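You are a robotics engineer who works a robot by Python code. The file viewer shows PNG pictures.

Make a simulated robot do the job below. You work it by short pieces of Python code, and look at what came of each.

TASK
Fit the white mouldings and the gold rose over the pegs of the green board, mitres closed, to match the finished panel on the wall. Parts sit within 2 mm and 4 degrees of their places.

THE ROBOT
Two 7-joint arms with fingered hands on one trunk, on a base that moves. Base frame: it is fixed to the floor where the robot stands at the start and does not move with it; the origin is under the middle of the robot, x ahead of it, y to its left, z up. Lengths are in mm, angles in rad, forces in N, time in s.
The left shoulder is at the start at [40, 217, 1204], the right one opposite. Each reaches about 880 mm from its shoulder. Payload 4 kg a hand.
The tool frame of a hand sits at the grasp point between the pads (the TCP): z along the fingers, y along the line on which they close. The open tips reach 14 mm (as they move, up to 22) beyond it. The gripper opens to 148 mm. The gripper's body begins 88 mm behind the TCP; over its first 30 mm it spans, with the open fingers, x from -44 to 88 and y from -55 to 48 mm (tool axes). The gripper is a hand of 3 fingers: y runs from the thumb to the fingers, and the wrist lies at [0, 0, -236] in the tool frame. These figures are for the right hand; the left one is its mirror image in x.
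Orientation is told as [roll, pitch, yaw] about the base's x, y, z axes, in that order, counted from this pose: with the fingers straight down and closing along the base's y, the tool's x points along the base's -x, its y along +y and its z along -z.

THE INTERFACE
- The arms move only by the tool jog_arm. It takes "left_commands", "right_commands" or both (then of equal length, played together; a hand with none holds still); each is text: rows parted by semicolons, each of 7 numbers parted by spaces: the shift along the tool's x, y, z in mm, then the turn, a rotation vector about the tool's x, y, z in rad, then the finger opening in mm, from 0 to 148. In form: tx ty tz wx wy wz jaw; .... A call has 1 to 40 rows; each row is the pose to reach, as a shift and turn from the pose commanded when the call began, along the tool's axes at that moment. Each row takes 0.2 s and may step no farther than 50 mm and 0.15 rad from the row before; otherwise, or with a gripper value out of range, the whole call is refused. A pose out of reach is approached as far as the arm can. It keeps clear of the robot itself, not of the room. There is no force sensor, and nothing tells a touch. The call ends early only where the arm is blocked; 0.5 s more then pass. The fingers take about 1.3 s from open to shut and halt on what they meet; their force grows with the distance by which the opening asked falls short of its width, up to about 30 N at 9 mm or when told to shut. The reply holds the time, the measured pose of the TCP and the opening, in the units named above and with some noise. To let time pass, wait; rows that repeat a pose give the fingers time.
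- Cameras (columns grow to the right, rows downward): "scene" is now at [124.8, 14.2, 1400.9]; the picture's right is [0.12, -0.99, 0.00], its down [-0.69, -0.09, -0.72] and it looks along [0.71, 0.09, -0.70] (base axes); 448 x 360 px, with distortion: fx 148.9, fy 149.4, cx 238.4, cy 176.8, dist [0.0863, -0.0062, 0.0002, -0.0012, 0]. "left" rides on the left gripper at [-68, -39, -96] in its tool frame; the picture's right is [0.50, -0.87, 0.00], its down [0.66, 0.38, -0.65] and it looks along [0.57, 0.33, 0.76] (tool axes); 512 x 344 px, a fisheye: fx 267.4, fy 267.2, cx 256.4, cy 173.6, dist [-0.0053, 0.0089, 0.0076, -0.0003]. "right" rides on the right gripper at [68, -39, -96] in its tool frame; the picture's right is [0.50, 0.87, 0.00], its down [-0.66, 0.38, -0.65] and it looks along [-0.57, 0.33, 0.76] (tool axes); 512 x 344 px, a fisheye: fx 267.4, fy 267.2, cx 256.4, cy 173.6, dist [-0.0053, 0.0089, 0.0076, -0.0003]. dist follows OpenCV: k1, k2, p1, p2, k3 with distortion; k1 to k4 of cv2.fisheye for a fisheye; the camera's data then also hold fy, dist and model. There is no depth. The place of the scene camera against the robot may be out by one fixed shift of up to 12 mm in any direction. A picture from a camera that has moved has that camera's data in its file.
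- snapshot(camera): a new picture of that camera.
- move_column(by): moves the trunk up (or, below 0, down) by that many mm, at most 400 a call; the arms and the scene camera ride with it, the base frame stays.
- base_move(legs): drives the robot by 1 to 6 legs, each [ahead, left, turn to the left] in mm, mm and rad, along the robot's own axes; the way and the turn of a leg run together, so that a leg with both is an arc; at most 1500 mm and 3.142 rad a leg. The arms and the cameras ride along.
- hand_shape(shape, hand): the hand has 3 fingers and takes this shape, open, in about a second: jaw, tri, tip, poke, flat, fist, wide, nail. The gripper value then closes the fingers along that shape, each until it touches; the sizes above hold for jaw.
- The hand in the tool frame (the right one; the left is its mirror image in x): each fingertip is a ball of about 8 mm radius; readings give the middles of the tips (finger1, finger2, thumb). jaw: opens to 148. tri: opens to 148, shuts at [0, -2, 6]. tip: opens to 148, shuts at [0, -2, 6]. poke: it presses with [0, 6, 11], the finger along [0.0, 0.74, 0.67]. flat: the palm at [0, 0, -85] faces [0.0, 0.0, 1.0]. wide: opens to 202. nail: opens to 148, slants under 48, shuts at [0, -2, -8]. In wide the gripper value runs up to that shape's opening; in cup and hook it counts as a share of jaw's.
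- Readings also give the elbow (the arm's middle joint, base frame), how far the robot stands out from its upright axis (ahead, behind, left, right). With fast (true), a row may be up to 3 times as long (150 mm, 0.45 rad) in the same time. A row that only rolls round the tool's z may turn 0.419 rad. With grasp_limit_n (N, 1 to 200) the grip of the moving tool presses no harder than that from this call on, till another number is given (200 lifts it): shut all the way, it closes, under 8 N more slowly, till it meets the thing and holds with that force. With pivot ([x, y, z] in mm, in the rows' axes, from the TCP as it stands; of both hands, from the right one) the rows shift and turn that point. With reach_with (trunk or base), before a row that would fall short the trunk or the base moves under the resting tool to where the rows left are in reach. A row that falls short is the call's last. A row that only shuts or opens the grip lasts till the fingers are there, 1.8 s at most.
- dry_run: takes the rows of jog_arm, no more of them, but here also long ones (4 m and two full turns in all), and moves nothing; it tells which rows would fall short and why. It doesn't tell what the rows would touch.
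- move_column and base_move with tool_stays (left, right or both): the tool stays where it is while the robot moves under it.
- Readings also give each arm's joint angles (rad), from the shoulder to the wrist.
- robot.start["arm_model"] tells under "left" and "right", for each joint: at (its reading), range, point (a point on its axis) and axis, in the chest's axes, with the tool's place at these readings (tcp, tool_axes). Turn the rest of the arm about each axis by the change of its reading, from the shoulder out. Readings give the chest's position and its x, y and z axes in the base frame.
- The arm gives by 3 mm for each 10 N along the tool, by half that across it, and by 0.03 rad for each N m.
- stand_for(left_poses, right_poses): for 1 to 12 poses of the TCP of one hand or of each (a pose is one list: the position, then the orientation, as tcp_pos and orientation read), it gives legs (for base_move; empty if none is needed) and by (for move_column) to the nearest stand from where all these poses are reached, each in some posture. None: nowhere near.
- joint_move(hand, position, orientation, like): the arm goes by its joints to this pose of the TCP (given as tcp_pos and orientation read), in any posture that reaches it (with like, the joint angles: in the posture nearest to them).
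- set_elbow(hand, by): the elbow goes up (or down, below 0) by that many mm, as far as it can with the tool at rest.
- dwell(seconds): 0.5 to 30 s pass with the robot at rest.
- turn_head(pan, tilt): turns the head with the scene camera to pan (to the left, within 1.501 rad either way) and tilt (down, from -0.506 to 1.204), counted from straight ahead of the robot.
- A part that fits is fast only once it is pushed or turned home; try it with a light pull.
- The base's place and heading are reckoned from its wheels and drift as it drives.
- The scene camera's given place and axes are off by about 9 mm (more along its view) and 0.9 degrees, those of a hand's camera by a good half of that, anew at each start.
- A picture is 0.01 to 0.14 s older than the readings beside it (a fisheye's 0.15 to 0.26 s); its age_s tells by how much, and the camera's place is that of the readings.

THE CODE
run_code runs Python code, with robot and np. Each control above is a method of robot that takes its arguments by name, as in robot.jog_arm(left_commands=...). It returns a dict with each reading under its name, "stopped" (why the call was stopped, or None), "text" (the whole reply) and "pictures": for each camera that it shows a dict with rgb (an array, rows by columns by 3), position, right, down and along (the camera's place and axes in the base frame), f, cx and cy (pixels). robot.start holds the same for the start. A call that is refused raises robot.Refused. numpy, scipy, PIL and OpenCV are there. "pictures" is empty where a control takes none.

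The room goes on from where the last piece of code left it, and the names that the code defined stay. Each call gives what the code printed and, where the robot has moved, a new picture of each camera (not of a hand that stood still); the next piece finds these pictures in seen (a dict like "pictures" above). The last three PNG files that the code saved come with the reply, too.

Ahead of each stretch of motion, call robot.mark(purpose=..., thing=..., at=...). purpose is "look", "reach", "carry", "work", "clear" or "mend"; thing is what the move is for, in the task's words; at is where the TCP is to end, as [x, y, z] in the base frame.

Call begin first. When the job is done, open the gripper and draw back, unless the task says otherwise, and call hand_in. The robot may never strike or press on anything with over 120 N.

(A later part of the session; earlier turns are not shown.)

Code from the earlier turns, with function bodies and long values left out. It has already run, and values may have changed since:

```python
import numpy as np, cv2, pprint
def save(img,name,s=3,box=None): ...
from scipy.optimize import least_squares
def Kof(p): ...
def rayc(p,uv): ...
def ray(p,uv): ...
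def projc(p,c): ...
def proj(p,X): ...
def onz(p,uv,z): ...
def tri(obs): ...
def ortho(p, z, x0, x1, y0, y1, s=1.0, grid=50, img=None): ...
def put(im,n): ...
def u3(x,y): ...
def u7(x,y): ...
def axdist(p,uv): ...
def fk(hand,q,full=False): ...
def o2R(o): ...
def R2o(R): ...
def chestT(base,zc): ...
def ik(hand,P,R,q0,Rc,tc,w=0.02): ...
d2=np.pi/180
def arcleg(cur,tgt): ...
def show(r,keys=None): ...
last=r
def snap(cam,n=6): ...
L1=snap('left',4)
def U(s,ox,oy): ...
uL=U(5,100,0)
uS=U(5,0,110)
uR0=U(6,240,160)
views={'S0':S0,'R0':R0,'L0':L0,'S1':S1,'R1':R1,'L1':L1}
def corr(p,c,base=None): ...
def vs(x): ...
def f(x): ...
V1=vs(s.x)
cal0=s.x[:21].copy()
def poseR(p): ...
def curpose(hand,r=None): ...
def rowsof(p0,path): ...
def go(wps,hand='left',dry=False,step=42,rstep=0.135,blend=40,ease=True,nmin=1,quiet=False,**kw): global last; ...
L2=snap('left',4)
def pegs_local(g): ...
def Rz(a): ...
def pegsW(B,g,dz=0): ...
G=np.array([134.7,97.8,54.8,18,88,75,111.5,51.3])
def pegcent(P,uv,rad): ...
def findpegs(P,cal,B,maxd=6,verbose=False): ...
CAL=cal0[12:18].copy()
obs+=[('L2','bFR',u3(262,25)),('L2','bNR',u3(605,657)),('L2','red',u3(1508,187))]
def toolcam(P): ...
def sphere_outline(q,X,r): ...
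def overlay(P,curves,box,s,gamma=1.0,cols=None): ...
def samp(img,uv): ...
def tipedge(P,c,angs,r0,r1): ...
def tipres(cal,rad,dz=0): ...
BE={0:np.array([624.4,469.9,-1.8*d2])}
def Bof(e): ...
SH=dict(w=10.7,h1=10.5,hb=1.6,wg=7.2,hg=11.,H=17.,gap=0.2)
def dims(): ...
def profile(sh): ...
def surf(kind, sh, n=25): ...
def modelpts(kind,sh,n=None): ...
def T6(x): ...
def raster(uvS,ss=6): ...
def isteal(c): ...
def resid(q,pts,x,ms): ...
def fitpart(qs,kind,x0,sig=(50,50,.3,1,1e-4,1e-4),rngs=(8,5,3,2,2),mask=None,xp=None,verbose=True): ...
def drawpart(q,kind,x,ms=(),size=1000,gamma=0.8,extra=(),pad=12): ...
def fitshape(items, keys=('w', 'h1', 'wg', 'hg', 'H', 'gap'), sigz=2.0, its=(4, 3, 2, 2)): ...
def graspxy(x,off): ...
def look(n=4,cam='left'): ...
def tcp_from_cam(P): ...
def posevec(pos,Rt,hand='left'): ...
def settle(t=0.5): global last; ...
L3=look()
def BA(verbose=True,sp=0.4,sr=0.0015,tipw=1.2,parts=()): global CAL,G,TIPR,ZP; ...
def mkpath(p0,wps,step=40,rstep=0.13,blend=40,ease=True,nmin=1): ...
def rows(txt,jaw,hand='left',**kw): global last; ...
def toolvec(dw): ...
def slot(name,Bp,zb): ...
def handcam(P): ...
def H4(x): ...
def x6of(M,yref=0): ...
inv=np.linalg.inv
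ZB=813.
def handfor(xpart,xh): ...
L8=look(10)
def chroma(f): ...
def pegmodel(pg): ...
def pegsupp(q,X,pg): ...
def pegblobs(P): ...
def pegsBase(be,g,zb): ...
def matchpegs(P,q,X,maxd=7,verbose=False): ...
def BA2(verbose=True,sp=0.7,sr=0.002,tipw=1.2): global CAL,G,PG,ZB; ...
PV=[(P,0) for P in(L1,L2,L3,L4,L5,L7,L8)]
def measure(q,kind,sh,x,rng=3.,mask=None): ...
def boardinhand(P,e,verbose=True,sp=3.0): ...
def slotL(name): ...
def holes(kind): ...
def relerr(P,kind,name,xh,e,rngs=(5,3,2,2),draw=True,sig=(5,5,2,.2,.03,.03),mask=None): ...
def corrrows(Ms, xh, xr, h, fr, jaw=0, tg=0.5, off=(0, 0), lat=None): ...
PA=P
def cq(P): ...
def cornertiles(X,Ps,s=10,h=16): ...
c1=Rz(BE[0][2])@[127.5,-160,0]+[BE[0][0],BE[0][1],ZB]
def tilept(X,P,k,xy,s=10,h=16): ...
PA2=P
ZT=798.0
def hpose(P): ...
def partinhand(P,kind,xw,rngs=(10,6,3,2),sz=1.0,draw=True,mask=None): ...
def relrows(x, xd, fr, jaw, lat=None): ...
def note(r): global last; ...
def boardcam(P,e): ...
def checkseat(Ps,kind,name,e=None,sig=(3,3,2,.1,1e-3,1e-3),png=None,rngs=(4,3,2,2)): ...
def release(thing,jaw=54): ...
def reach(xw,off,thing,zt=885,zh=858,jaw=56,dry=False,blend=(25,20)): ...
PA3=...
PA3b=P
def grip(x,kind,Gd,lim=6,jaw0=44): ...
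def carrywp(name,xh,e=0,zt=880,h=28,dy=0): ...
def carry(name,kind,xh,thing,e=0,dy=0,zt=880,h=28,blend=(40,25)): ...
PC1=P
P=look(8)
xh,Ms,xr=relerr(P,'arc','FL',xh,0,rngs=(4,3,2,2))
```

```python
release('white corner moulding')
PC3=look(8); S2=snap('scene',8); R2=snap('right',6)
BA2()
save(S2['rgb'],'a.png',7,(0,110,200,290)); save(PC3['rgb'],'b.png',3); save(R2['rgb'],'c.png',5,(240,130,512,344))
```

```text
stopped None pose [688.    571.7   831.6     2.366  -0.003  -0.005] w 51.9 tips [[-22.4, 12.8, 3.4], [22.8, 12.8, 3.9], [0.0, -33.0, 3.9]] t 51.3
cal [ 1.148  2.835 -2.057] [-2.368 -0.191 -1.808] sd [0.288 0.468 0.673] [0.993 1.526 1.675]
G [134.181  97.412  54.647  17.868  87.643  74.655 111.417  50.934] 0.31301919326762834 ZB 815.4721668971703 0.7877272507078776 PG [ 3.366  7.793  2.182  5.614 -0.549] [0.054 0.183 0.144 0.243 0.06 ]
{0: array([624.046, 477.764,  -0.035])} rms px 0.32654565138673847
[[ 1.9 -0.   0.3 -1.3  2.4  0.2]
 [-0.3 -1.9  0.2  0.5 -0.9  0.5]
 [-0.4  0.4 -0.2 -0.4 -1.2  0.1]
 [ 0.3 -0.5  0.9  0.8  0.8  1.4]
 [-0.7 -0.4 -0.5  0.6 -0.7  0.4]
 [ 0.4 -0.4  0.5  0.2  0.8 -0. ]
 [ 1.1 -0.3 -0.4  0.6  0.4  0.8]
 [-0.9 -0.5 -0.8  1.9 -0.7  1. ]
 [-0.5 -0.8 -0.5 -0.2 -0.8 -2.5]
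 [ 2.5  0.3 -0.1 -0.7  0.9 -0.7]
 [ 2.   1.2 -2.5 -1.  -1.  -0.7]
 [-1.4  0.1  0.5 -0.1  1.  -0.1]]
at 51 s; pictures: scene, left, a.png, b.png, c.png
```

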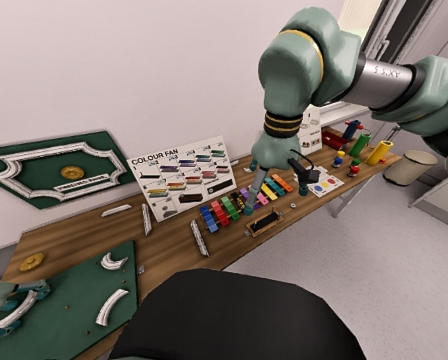

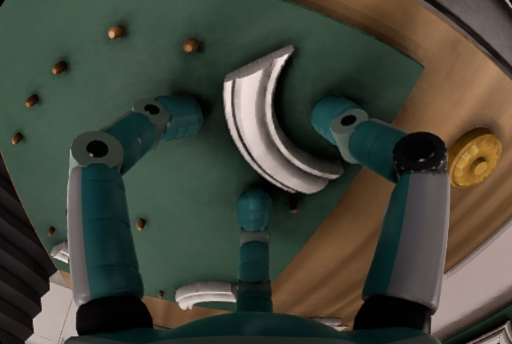

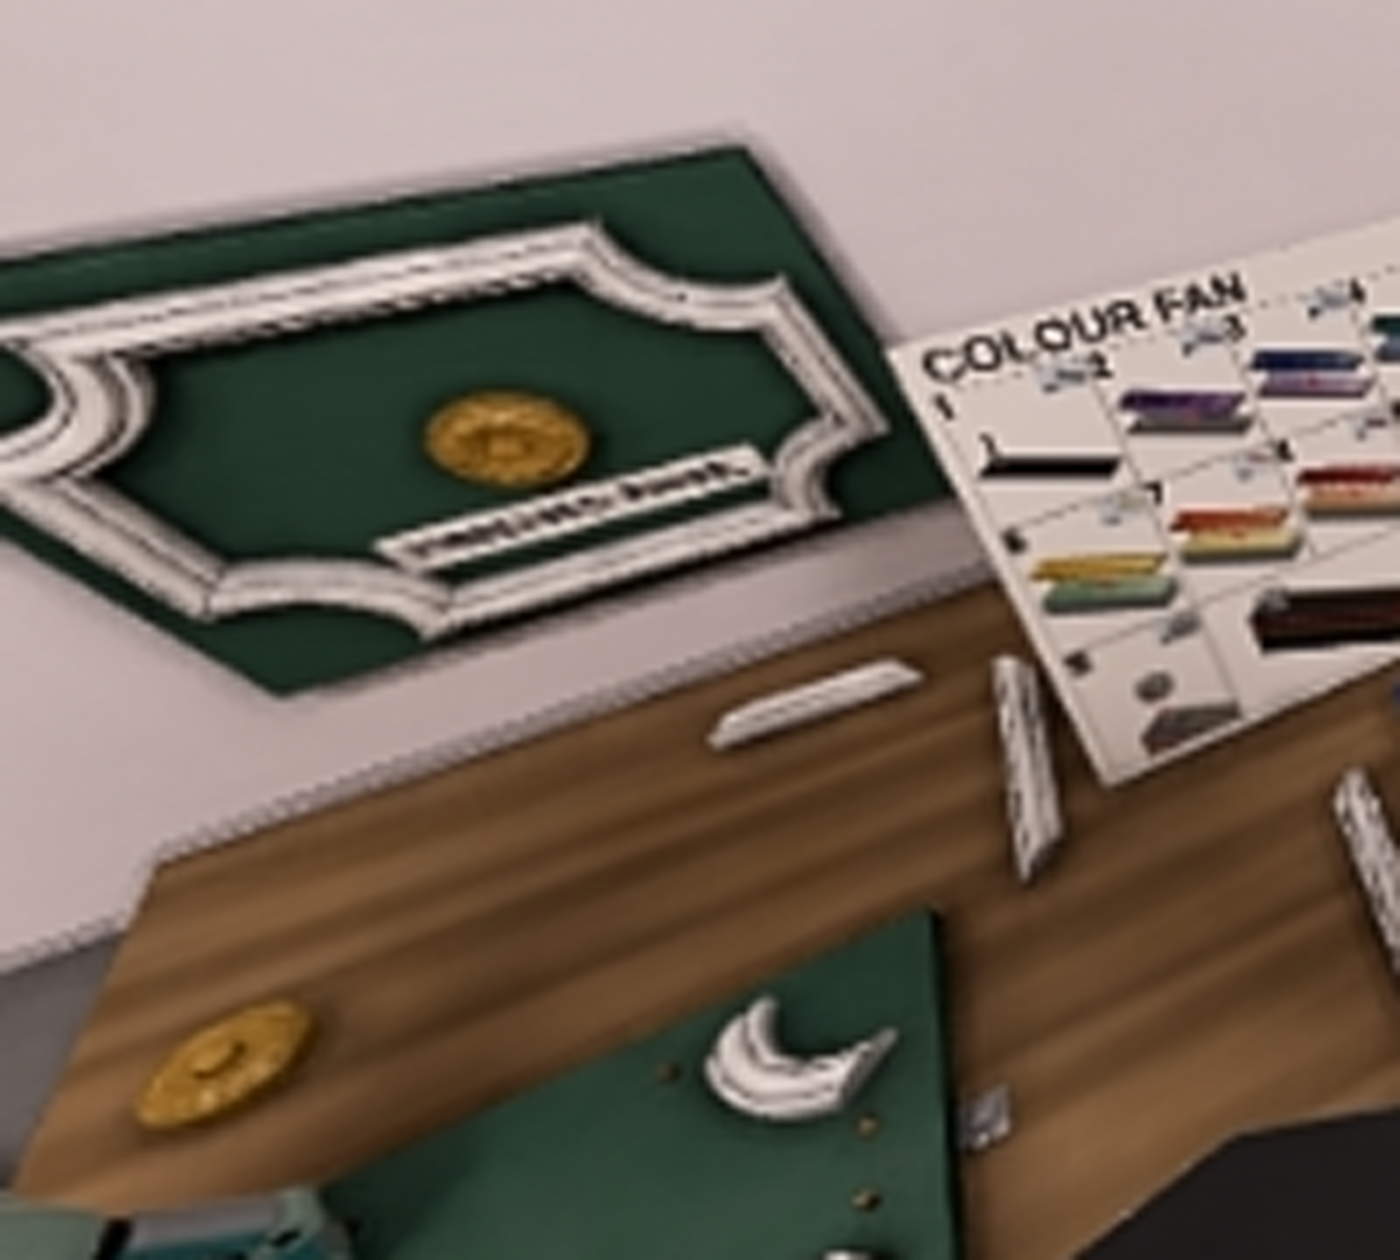

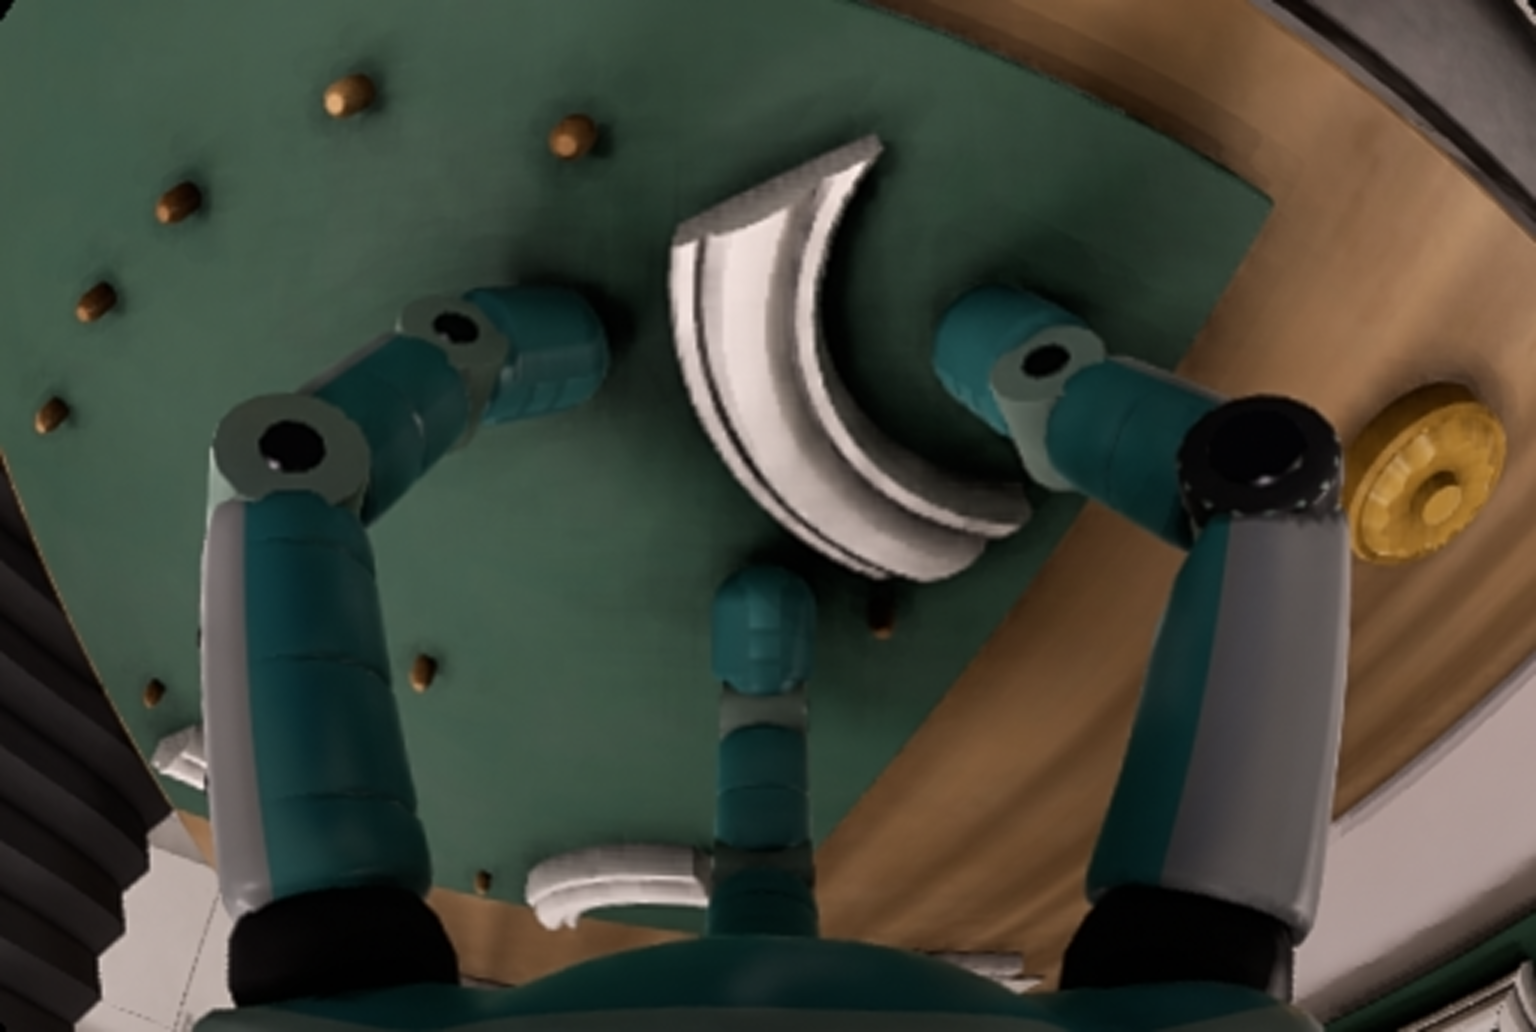

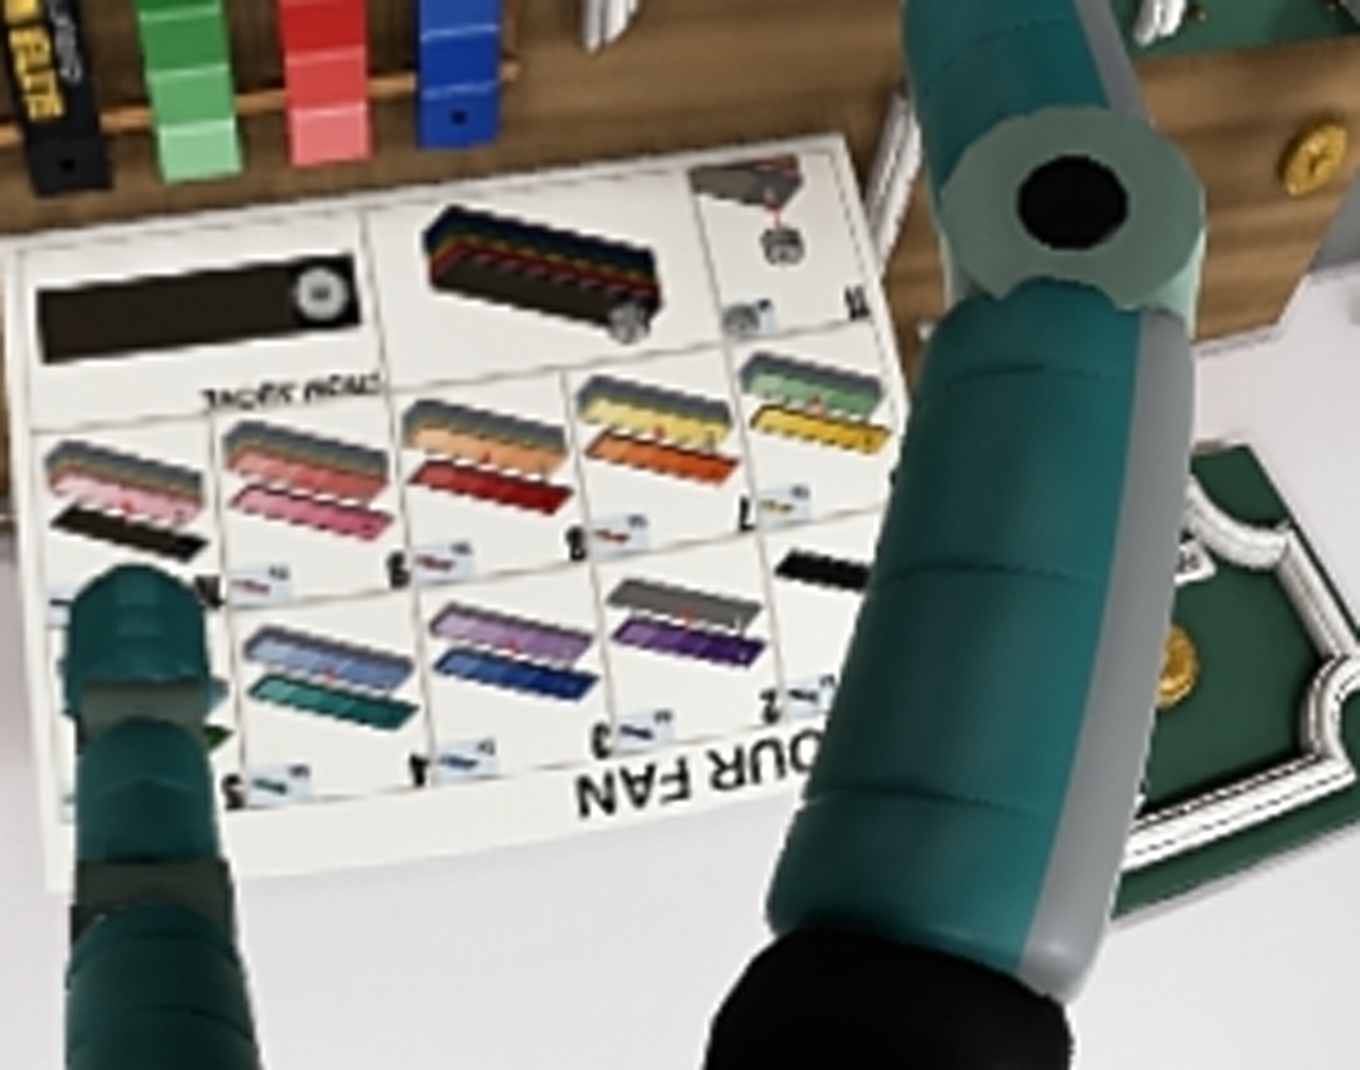

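```python
uS2=U(7,0,110); uR2=U(5,240,130)
views.update({'S2':S2,'R2':R2})
ob2=[o for o in obs if o[0][0]!='L']
ob2+=[('S2','bFR',uS2(928,906)),('S2','p0',uS2(669,1071)),('S2','p3',uS2(867,1125)),('S2','p4',uS2(866,1198)),('S2','screw',uS2(986,1118)),('S2','tFL',uS2(160,868)),('S2','postBL',uS2(1109,787)),
('S2','postTL',uS2(888,351)),('S0','postTL',u7(917,287)),('R2','postBL',uR2(840,134)),('R2','blue',uR2(459,117)),('R2','postTR',uR2(48,888)),('R2','tFL',uR2(1277,323)),
('S2','panTR',uS2(745,147)),('S0','panTR',u7(916,122)),('S2','panBL',uS2(282,697)),('S0','panBL',u7(598,405)),('S1','panBL',uS(103,445)),('R2','panBL',uR2(1247,445)),('R0','panBL',uR0(441,930)),
('S2','prose',uS2(497,443)),('S0','prose',u7(730,290)),('S1','prose',uS(275,243)),
('S2','m1',uS2(425,640)),('S1','m1',uS(224,399)),('S0','m1',u7(672,402)),('S2','m2',uS2(603,220)),('S0','m2',u7(820,148)),('S2','m3',uS2(782,277)),('S0','m3',u7(895,228)),('S2','m4',uS2(838,514)),('S0','m4',u7(853,424))]
known={'p%d'%i:X for i,X in enumerate(pegsBase(BE[0],G,ZB+4.5))}
known['bFR']=tri([tilept(c1,P,k,xy) for k,(P,xy) in enumerate(zip([L1,L2,L3,L8,PA],[(174,147),(520,72),(862,136),(1147,188),(1460,180)]))])[0]*0+[745.3,309.9,814.2]
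known['bNR']=np.array([492,318.8,814.2])
LO=[(cq(L1),'postBL',uL(205,220)),(cq(L1),'screw',uL(671,626)),(cq(PA2),'screw',u3(1440,507)),(cq(PA2),'tFL',u3(113,673)),(cq(L2),'red',u3(1508,187))]
nm2=sorted({o[1] for o in ob2 if o[1] not in known})
V2=dict(V1); V2['S2']=corr(S2,cal0[:6]); V2['R2']=corr(R2,cal0[6:12])
X0=[]
for n in nm2:
    l=[(V2[v],u) for v,m,u in ob2 if m==n]+[(q,u) for q,m,u in LO if m==n]
    X0.append(tri(l)[0] if len(l)>1 else onz(l[0][0],l[0][1],815)[0])
vk=['S0','R0','S1','R1','S2','R2']
def vs2(x): return {k:corr(views[k],x[{'S':0,'R':6}[k[0]]:][:6]+x[15+6*i:][:6],x[12:15] if k[1]=='0' else None) for i,k in enumerate(vk)}
def f2(x):
    V=vs2(x); X=dict(zip(nm2,x[51:].reshape(-1,3))); X.update(known)
    r=[(proj(V[v],X[n])[0]-u)/0.4 for v,n,u in ob2]+[(proj(q,X[n])[0]-u)/0.5 for q,n,u in LO]
    sg=np.r_[[12]*3,[.012]*3,[3]*3,[.006]*3,4,4,.005,np.tile([1.5]*3+[.002]*3,6)]
    return np.r_[np.ravel(r),x[:51]/sg,(x[51:]-np.ravel(X0))/300]
s3=least_squares(f2,np.r_[cal0[:12],np.zeros(39),np.ravel(X0)],loss='soft_l1',x_scale='jac',max_nfev=40)
print(s3.x[:15],np.sqrt(np.mean(s3.fun**2))); sd=np.sqrt(np.diag(inv(s3.jac.T@s3.jac)))[51:].reshape(-1,3)
for n,X,e in zip(nm2,s3.x[51:].reshape(-1,3),sd): print(n,X.round(1),e.round(1))
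V2=vs2(s3.x); CALS=s3.x[:6]; CALR=s3.x[6:12]
print('wall at floor',onz(V2['S2'],[uS2(0,975),uS2(115,935)],0),onz(cq(PA2),[u3(160,700),u3(185,890)],0))
```

```text
[ 7.883 16.949 18.863 -0.002 -0.003 -0.013 -2.853 -5.542 -3.322  0.001 -0.007  0.012  0.611 -0.451  0.001] 0.6142750372461687
bFL [758.7 636.7 813.8] [145.1 230.6 125.6]
blue [725.4  13.8 813. ] [4.  1.2 4.4]
knob [ 502.8 -375.   818. ] [ 6.6  9.1 12.3]
m1 [1021.2  492.   898.1] [24.9 13.1 16.4]
m2 [ 995.   289.8 1130.1] [16.9  4.6  6.7]
m3 [1013.8  245.3 1071.5] [15.4  3.6  7.1]
m4 [1003.3  296.7  906.8] [17.2  4.9 11.6]
orange [ 590.5 -437.7  819.2] [10.7 12.7 14.2]
panBL [1019.5  552.5  890.3] [5.  3.4 3.2]
panTR [1027.   225.4 1141.4] [16.3  3.3  6. ]
pink [ 598.5 -268.8  815.5] [ 8.3  6.4 12.9]
postBL [775.1 213.3 806.6] [1.1 0.9 1.7]
postBR [ 764.7 -202.3  802.3] [8.9 3.4 9.1]
postTL [ 920.2  207.1 1064.1] [12.4  2.7  6.6]
postTR [ 909.9 -204.8 1062.6] [8.4 2.5 3. ]
prose [1028.8  402.3 1004.9] [18.4  7.6  9.6]
red [608.5 -39.6 812. ] [0.5 0.8 0.8]
rose [850.3 586.2 812.9] [5.7 4.8 5.2]
scr2 [ 514.6 -100.   803.3] [2.6 1.1 5.6]
screw [617.8 302.  799.4] [0.5 0.4 0.6]
tFL [1026.4  657.1  796.2] [1.3 2.  1.3]
wall at floor [[1855.583 1437.193    0.   ]
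 [1850.921 1352.888    0.   ]] [[1567.612 2410.017    0.   ]
 [1675.013 4366.838    0.   ]]
at 51 s; pictures: none, as the robot has not moved
```

```python
for P in (PA3,PA3b): 
    P['sup']=matchpegs(P,corr(P,CAL),pegsBase(BE[0],G,ZB),maxd=8); print(list(P['sup'])); PV.append((P,0))
BA2(verbose=False)
qs=[cq(PA2),cq(PA3),cq(PA3b)]
xS1,MS=fitpart(qs,'short',[950,357,ZT,266*d2,0,0],sig=(30,30,1,1,1e-4,1e-4),rngs=(10,6,4,3,2)); put(drawpart(qs[1],'short',xS1,MS[1],pad=20,size=700),'a.png')
qs=[cq(PA2),cq(L1),cq(L8),cq(PA3b)]
xL2,MS=fitpart(qs,'long',[830,254,ZT,177*d2,0,0],sig=(30,30,1,1,1e-4,1e-4),rngs=(10,6,4,3,2)); put(drawpart(qs[1],'long',xL2,MS[1],pad=20,size=900),'b.png')
lean=7*d2
g=graspxy(xS1,5.5); c=curpose('left')
wp=[[c[0],c[1],880,c[3],0,0,52],[g[0]-12,g[1],880,xS1[3],0,-lean,50],[g[0]-8,g[1],858,xS1[3],0,-lean,50]]
go(wp,dry=True,blend=(25,20)); go(wp+[[g[0],g[1],813,xS1[3],0,-lean,50]],dry=True,blend=(25,20,10))
print(poseR(wp[-1])[:,2])
```

```text
[11, 12, 15, 16]
[11, 12, 16]
short fit [953.03 355.82 796.83] [264.46  -0.     0.  ] n [99, 164, 165] med 0.3 p90 0.95
long fit [829.71 252.21 798.39] [176.7   0.    0. ] n [93, 122, 93, 55] med 0.28 p90 0.85
21 every row is in reach
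left fingertips at the last pose, as now bent (base frame): [[961.0, 329.0, 853.0], [966.0, 374.0, 853.0], [918.0, 356.0, 847.0]]
22 every row is in reach
left fingertips at the last pose, as now bent (base frame): [[969.0, 328.0, 808.0], [974.0, 374.0, 808.0], [926.0, 356.0, 802.0]]
[ 0.122  0.    -0.993]
at 51 s; pictures: scene, a.png, b.png
```

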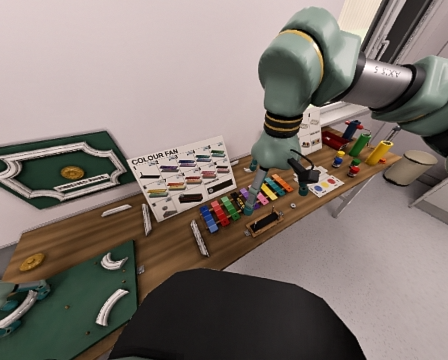

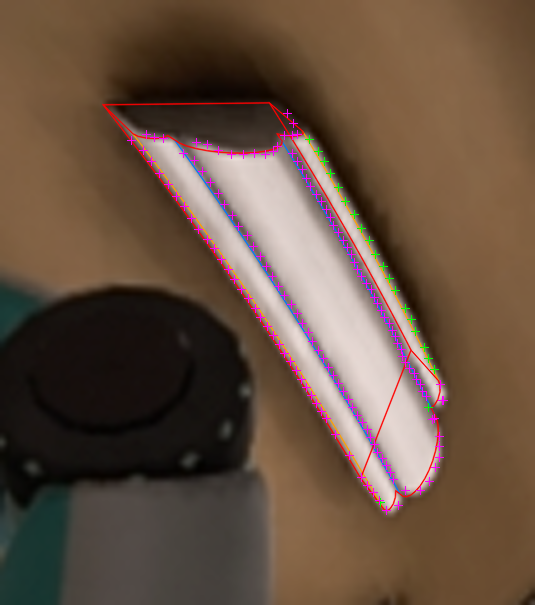

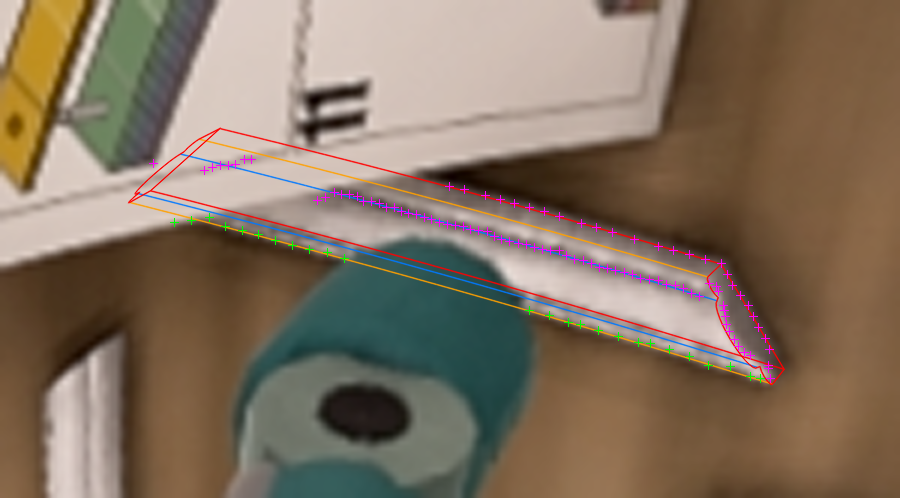

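```python
def panelpts(xf,yc,zc,yaw=-0.035):
    # panel frame: board-local x -> up, y -> left, z -> towards the robot
    M=np.eye(4); M[:3,:3]=Rz(yaw)@np.array([[0,0,-1],[0,1,0],[1,0,0.]]); M[:3,3]=[xf,yc,zc]; return M
def panelcurves(q,M):
    cv=[]; t=np.linspace(0,1,20)[:,None]; C=np.array([[-126.5,-163,0],[126.5,-163,0],[126.5,163,0],[-126.5,163,0],[-126.5,-163,0]])
    for a,b in zip(C[:-1],C[1:]): cv.append(a*(1-t)+b*t)
    for nm,k in(('FR','arc'),('NR','arc'),('FL','arc'),('NL','arc'),('F','long'),('N','long'),('R','short'),('L','short')):
        S,_=modelpts(k,SH); H=H4(slotL(nm))
        for c in(S[2],S[-3],S[:,0],S[:,-1]): cv.append(c@H[:3,:3].T+H[:3,3])
    return [proj(q,c@M[:3,:3].T+M[:3,3]) for c in cv]
M=panelpts(1014,389.5,1016)
put(overlay(cq(PC1),panelcurves(cq(PC1),M),(420,260,512,344),10,0.8),'a.png')
put(overlay(V2['S2'],panelcurves(V2['S2'],M),(0,120,150,215),9,0.8),'b.png')
put(overlay(cq(L1),panelcurves(cq(L1),M),(0,140,60,260),8,0.8),'c.png')
```

```text
at 51 s; pictures: a.png, b.png, c.png
```

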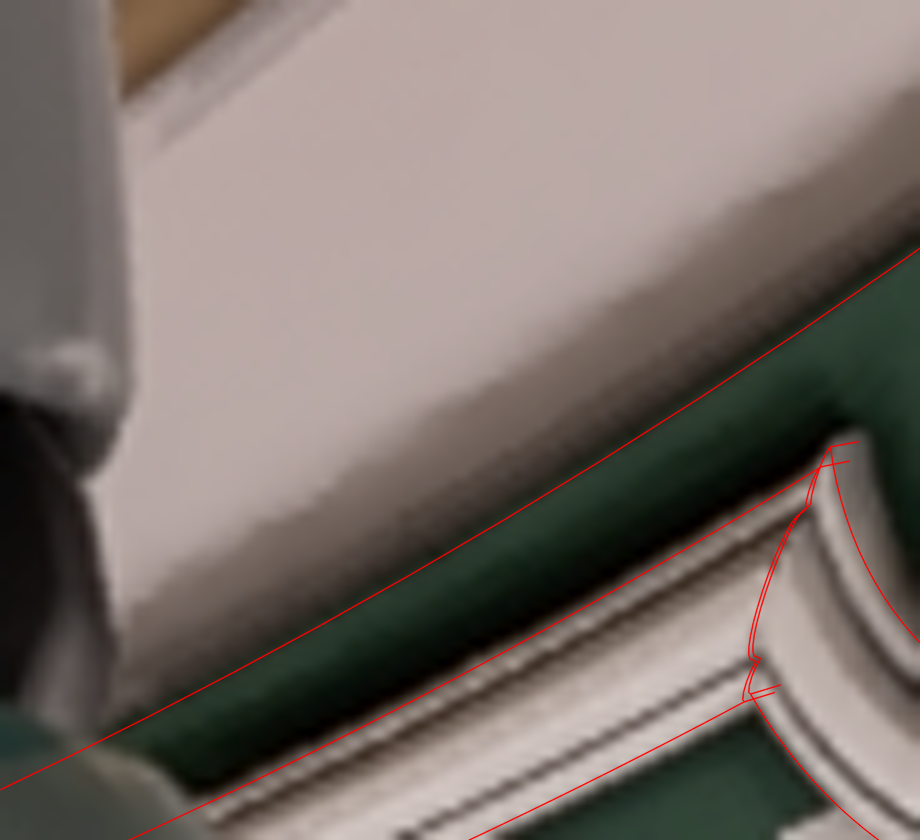

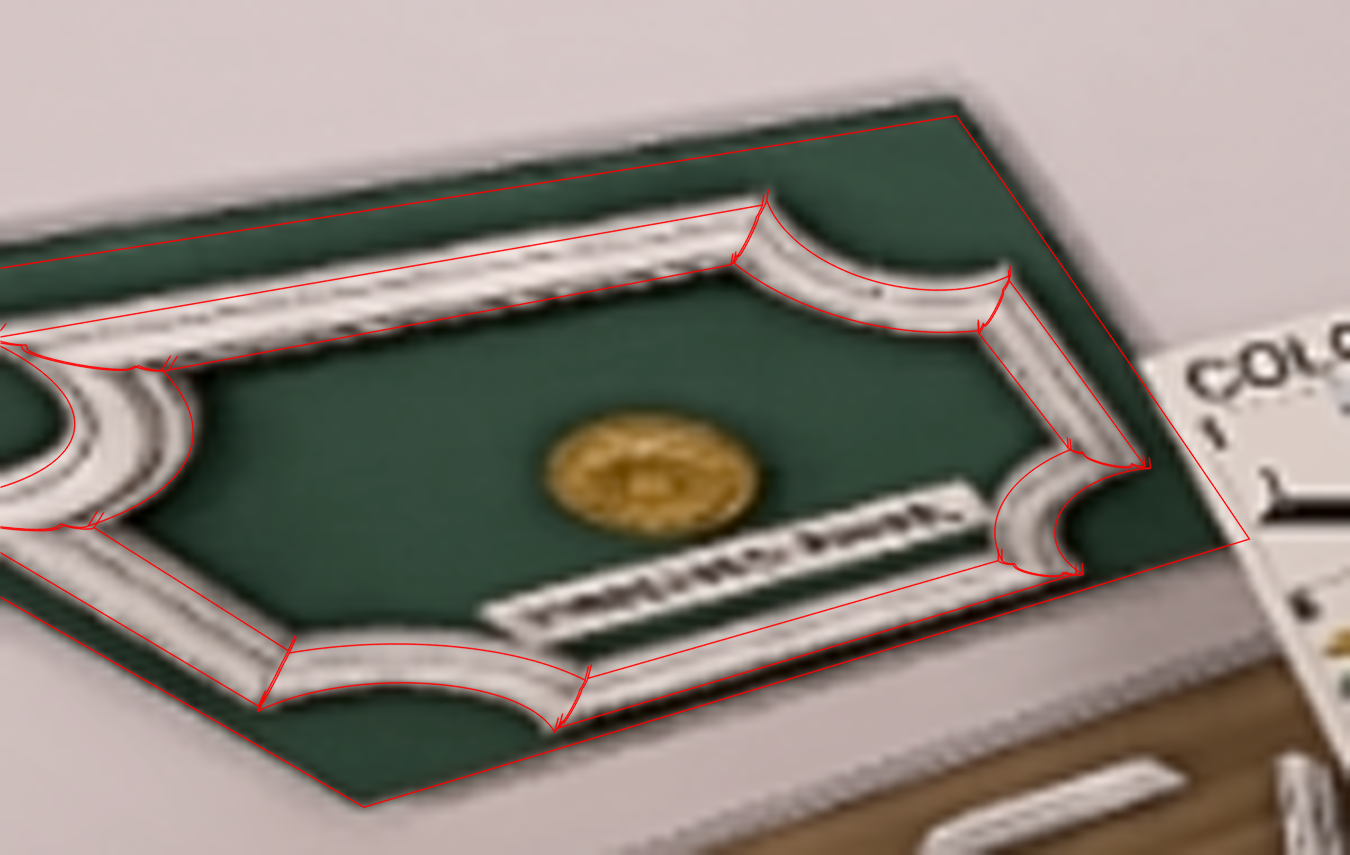

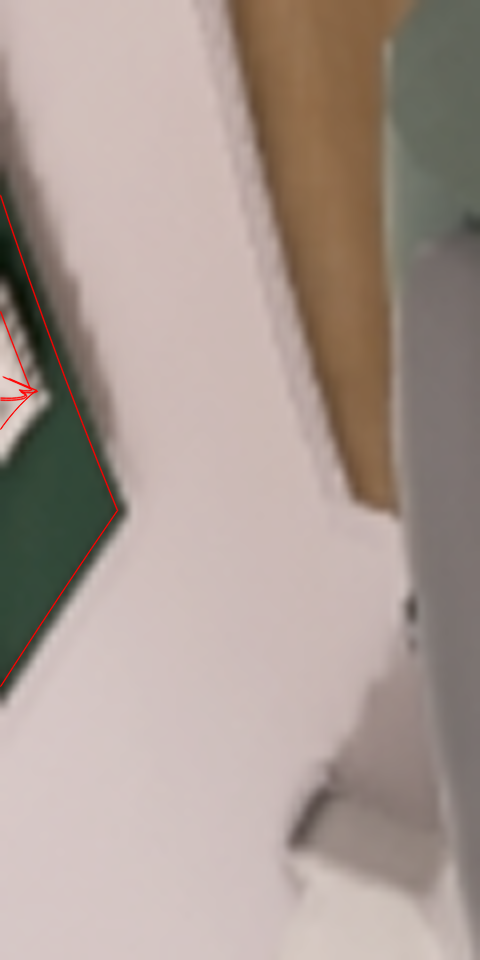

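```python
lam=8.5*d2
def handat(xw,yoff,z,lam,flip=0,xoff=0,up=0):
    M=H4(np.r_[xw[:3],xw[3]+flip,0,0])@H4([xoff,yoff,z,0,lam,0])@H4([0,0,up,0,0,0]); return x6of(M,xw[3]+flip)
xS1[2]=ZT
h1=handat(xS1,3.5,17.8,lam,up=68); h2=handat(xS1,3.5,17.8,lam,up=42); c=curpose('left'); print(h1,h2)
h1[0]-=8
wp=[[c[0],c[1],882,c[3],0,0,52],np.r_[h1,54],np.r_[h2,54]]; ez=([0.3,0.7],[0.65,0.3,0.08,0.02])
d=go(wp,dry=True,blend=(25,20),ease=ez)
if 'every row' in d['text']:
    robot.mark(purpose='reach',thing='short white moulding',at=[956.5,355.5,815])
    r=go(wp,blend=(25,20),ease=ez,grasp_limit_n=200)
    P=look(8); PS1=P; x,xS1=partinhand(P,'short',xS1,rngs=(12,8,5,3,2)); print(last['stands out'])
    put(overlay(corr(P,CAL),panelcurves(corr(P,CAL),panelpts(1013,389.5,1016)),(0,0,512,344),3),'b.png')
```

```text
[946.514 356.449 883.053   4.616  -0.014  -0.148] [950.339 356.078 857.339   4.616  -0.014  -0.148]
23 every row is in reach
left fingertips at the last pose, as now bent (base frame): [[961.0, 329.0, 853.0], [965.0, 375.0, 852.0], [918.0, 357.0, 846.0]]
rows 23 stopped None pose [951.1   355.6   854.9     4.614  -0.017  -0.144] err [ 0.761 -0.478 -2.439 -0.001 -0.003  0.004] w 53.0 
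 tips [[-29.2, 18.0, 5.7], [29.6, 17.5, 6.0], [-0.5, -35.8, 6.5]] q [0.604, 1.007, -0.443, 1.014, -2.627, 1.649, 3.004] elbow [648.7, 456.5, 1122.2] chest [183.3, 174.5, 1274.2]
short fit [ -4.65  -1.56 -57.29] [-0.08 -8.37  0.15] n [166] med 0.07 p90 0.38
 world [957.6 358.  797.5] 264.3
[537.0, 276.0, 703.0, 366.0]
at 56 s; pictures: scene, left, a.png, b.png
```

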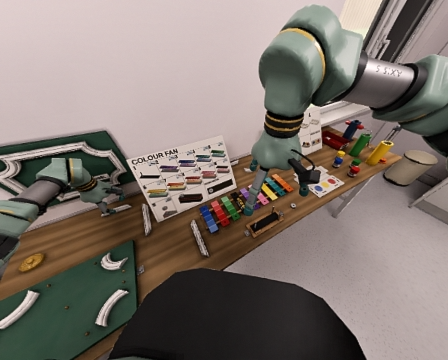

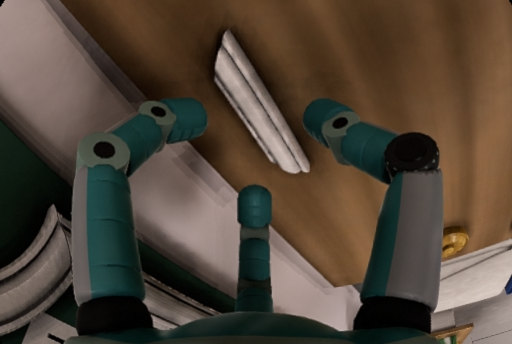

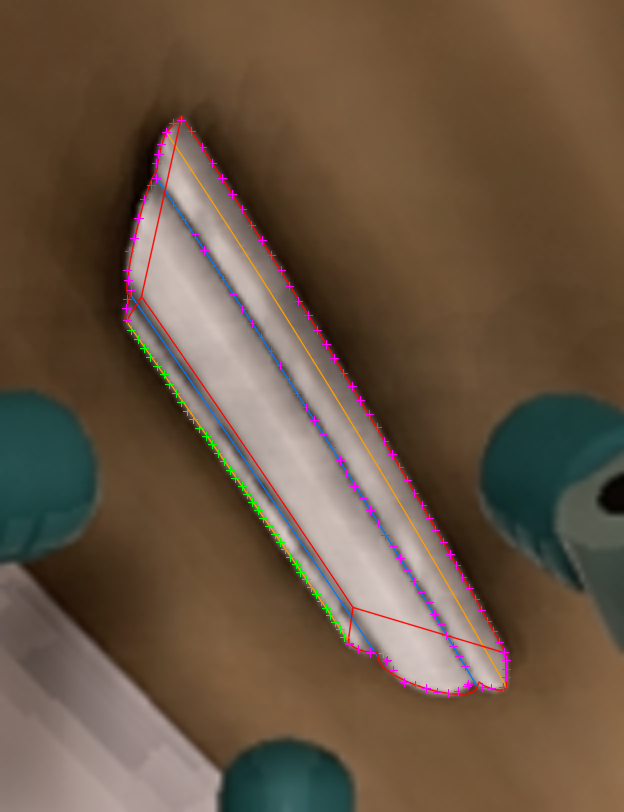

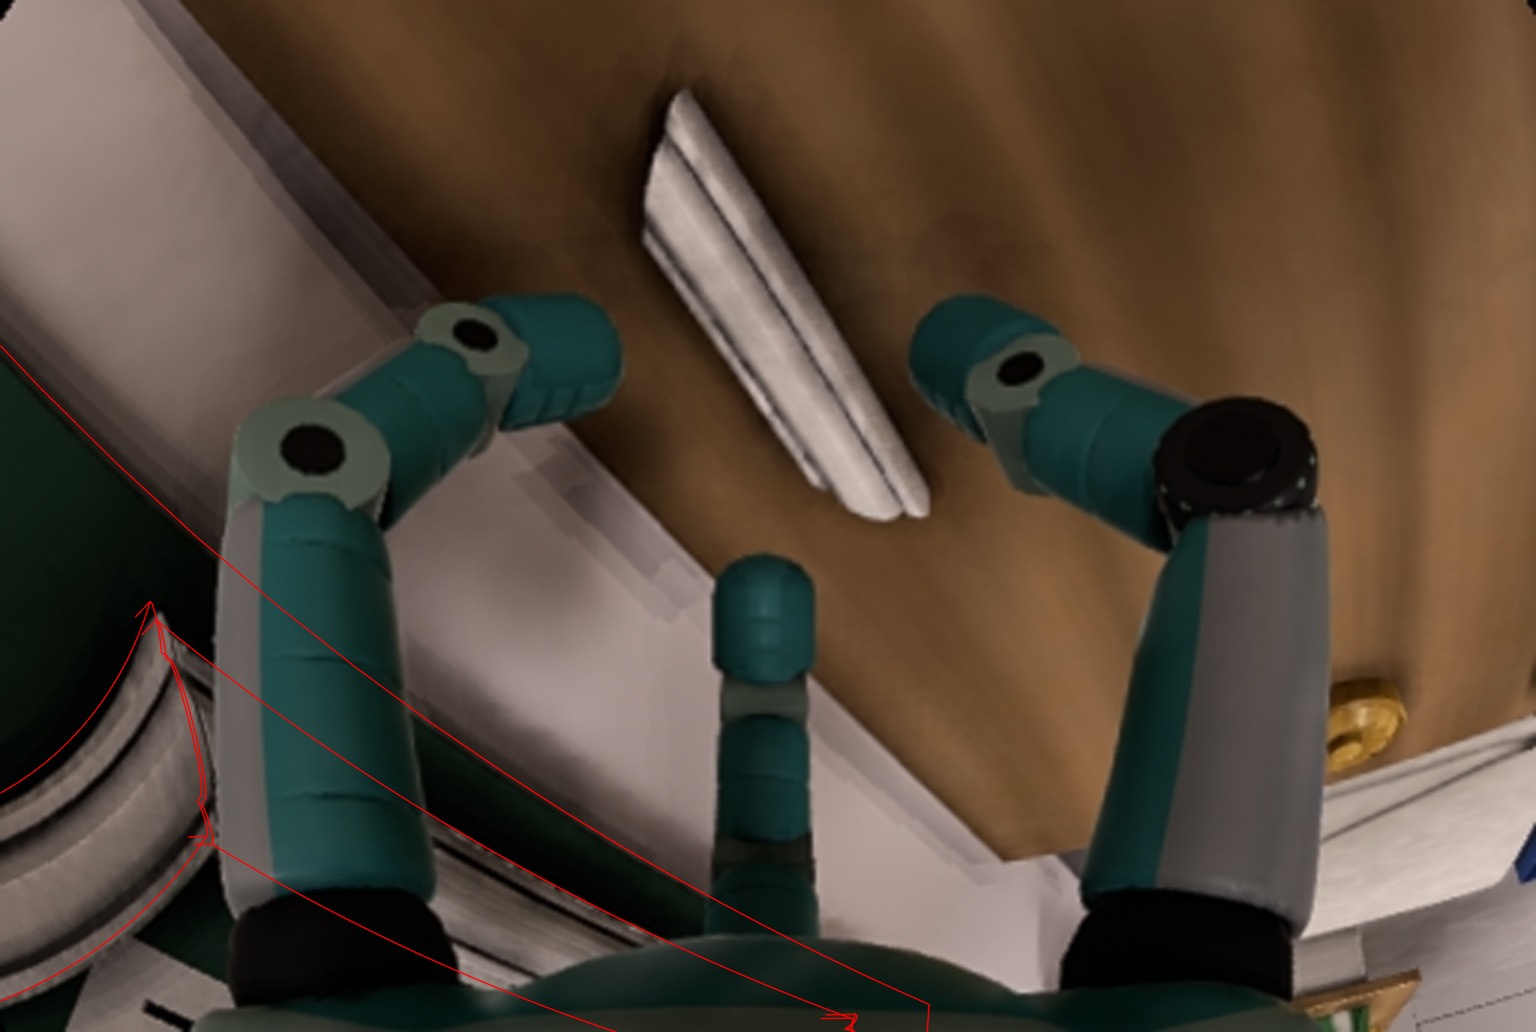

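```python
def Gof(yoff,z,lam,flip=0,xoff=0): return x6of(inv(H4([0,0,0,flip,0,0])@H4([xoff,yoff,z,0,lam,0])),-flip)
Gd=Gof(3.5,17.8,lam); print(Gd)
txt=relrows(x,Gd,[.25,.6,.87,.98,1],[54,54,54,54,54],lat=[.25,.6,.87,.98,1]); print(txt)
d=robot.dry_run(left_commands=txt); print(d['text'])
if 'every row' in d['text']:
    r=rows(txt,54); P=look(6); x,xS1=partinhand(P,'short',xS1); print(last['left_joint angles'])
```

```text
[  0.     -6.093 -17.087   0.     -0.148   0.   ]
1.15 1.12 10.05 -0.0005 0.0006 0.0004 54.0; 2.76 2.70 24.12 -0.0013 0.0015 0.0010 54.0; 4.00 3.91 34.97 -0.0019 0.0021 0.0014 54.0; 4.51 4.40 39.39 -0.0021 0.0024 0.0016 54.0; 4.60 4.49 40.19 -0.0022 0.0024 0.0016 54.0
every row is in reach
left fingertips at the last pose, as now bent (base frame): [[976.0, 325.0, 812.0], [981.0, 385.0, 812.0], [927.0, 360.0, 804.0]]
stopped None pose [959.5   355.2   819.1     4.616  -0.02   -0.141] w 54.1 tips [[-29.2, 18.0, 5.7], [29.6, 17.5, 6.0], [-0.5, -35.8, 6.5]] t 57.5
short fit [ -2.15  -6.35 -20.51] [-0.12 -8.17  0.38] n [182] med 0.09 p90 0.43
 world [956.4 357.2 797.7] 264.3
[0.663, 0.918, -0.449, 0.796, -2.625, 1.541, 2.922]
at 57 s; pictures: scene, left, a.png
```

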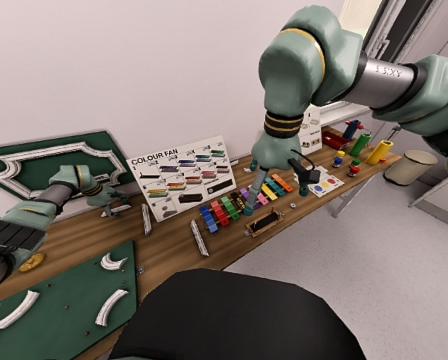

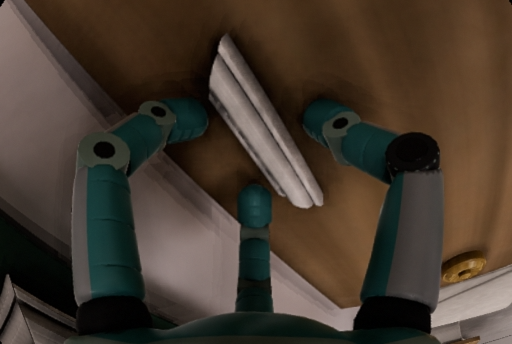

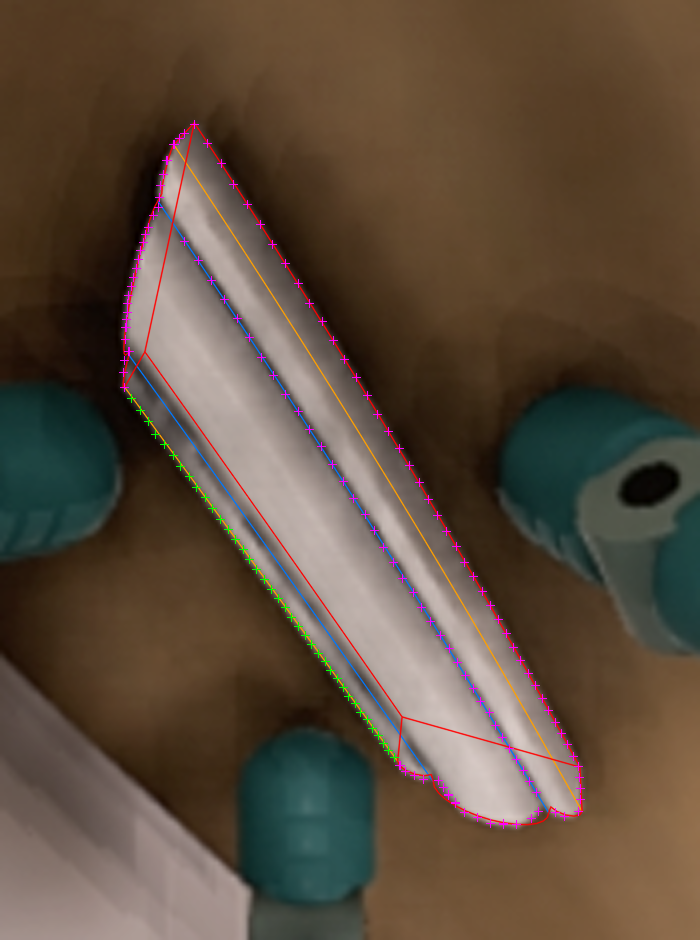

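```python
Gd=Gof(4.0,16.4,8.2*d2)
r=rows(relrows(x,Gd,[.7,1,1],[48,42,42]),42)
P=look(6); x,xS1=partinhand(P,'short',xS1,rngs=(6,4,3,2)); print(x6of(inv(H4(x))))
```

```text
stopped None pose [962.8   359.3   816.7     4.614  -0.006  -0.144] w 41.6 tips [[-31.7, 18.8, 7.3], [31.8, 18.0, 8.2], [-1.1, -23.8, 4.6]] t 58.6
short fit [  1.48  -6.2  -16.81] [-0.08 -8.31 -0.4 ] n [162] med 0.1 p90 0.61
 world [958.  357.7 799.3] 264.3
[-1.364  3.698 17.534  0.001  0.145  0.007]
at 59 s; pictures: scene, left, a.png
```

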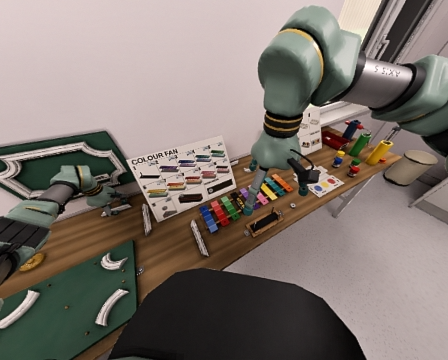

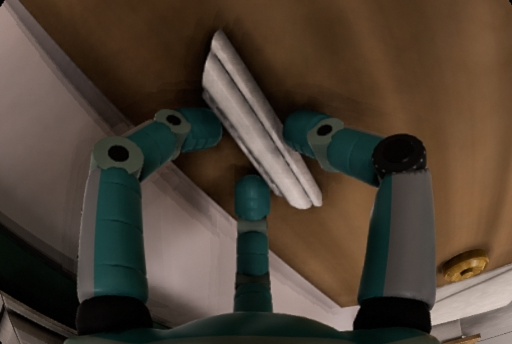

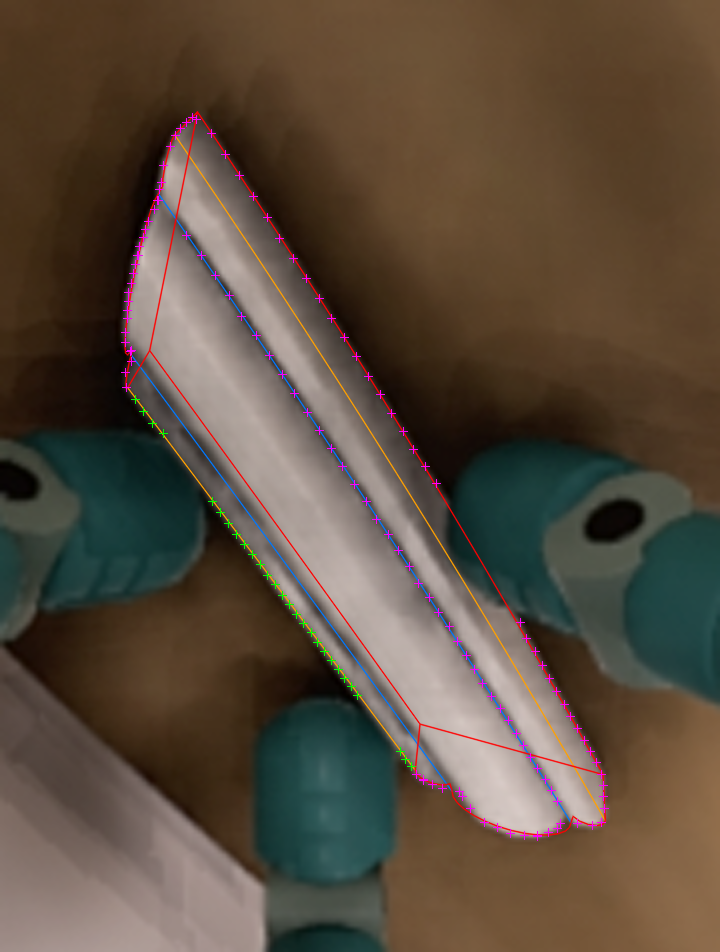

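```python
r=rows('0 0 0.6 0 0 0 0',0,grasp_limit_n=6)
P=look(6); xh,MS=fitpart([handcam(P)],'short',x,sig=(5,5,1.5,.2,.05,.03),rngs=(8,5,3,2,2)); put(drawpart(handcam(P),'short',xh,MS[0],pad=30),'a.png')
```

```text
stopped None pose [960.4   358.1   817.3     4.615  -0.006  -0.141] w 29.2 tips [[-18.2, 12.0, 5.8], [18.5, 11.9, 6.1], [-0.4, -23.6, 5.3]] t 59.6
short fit [  1.58  -5.98 -18.72] [-0.19 -8.2  -0.4 ] n [154] med 0.12 p90 0.74
at 60 s; pictures: scene, left, a.png
```

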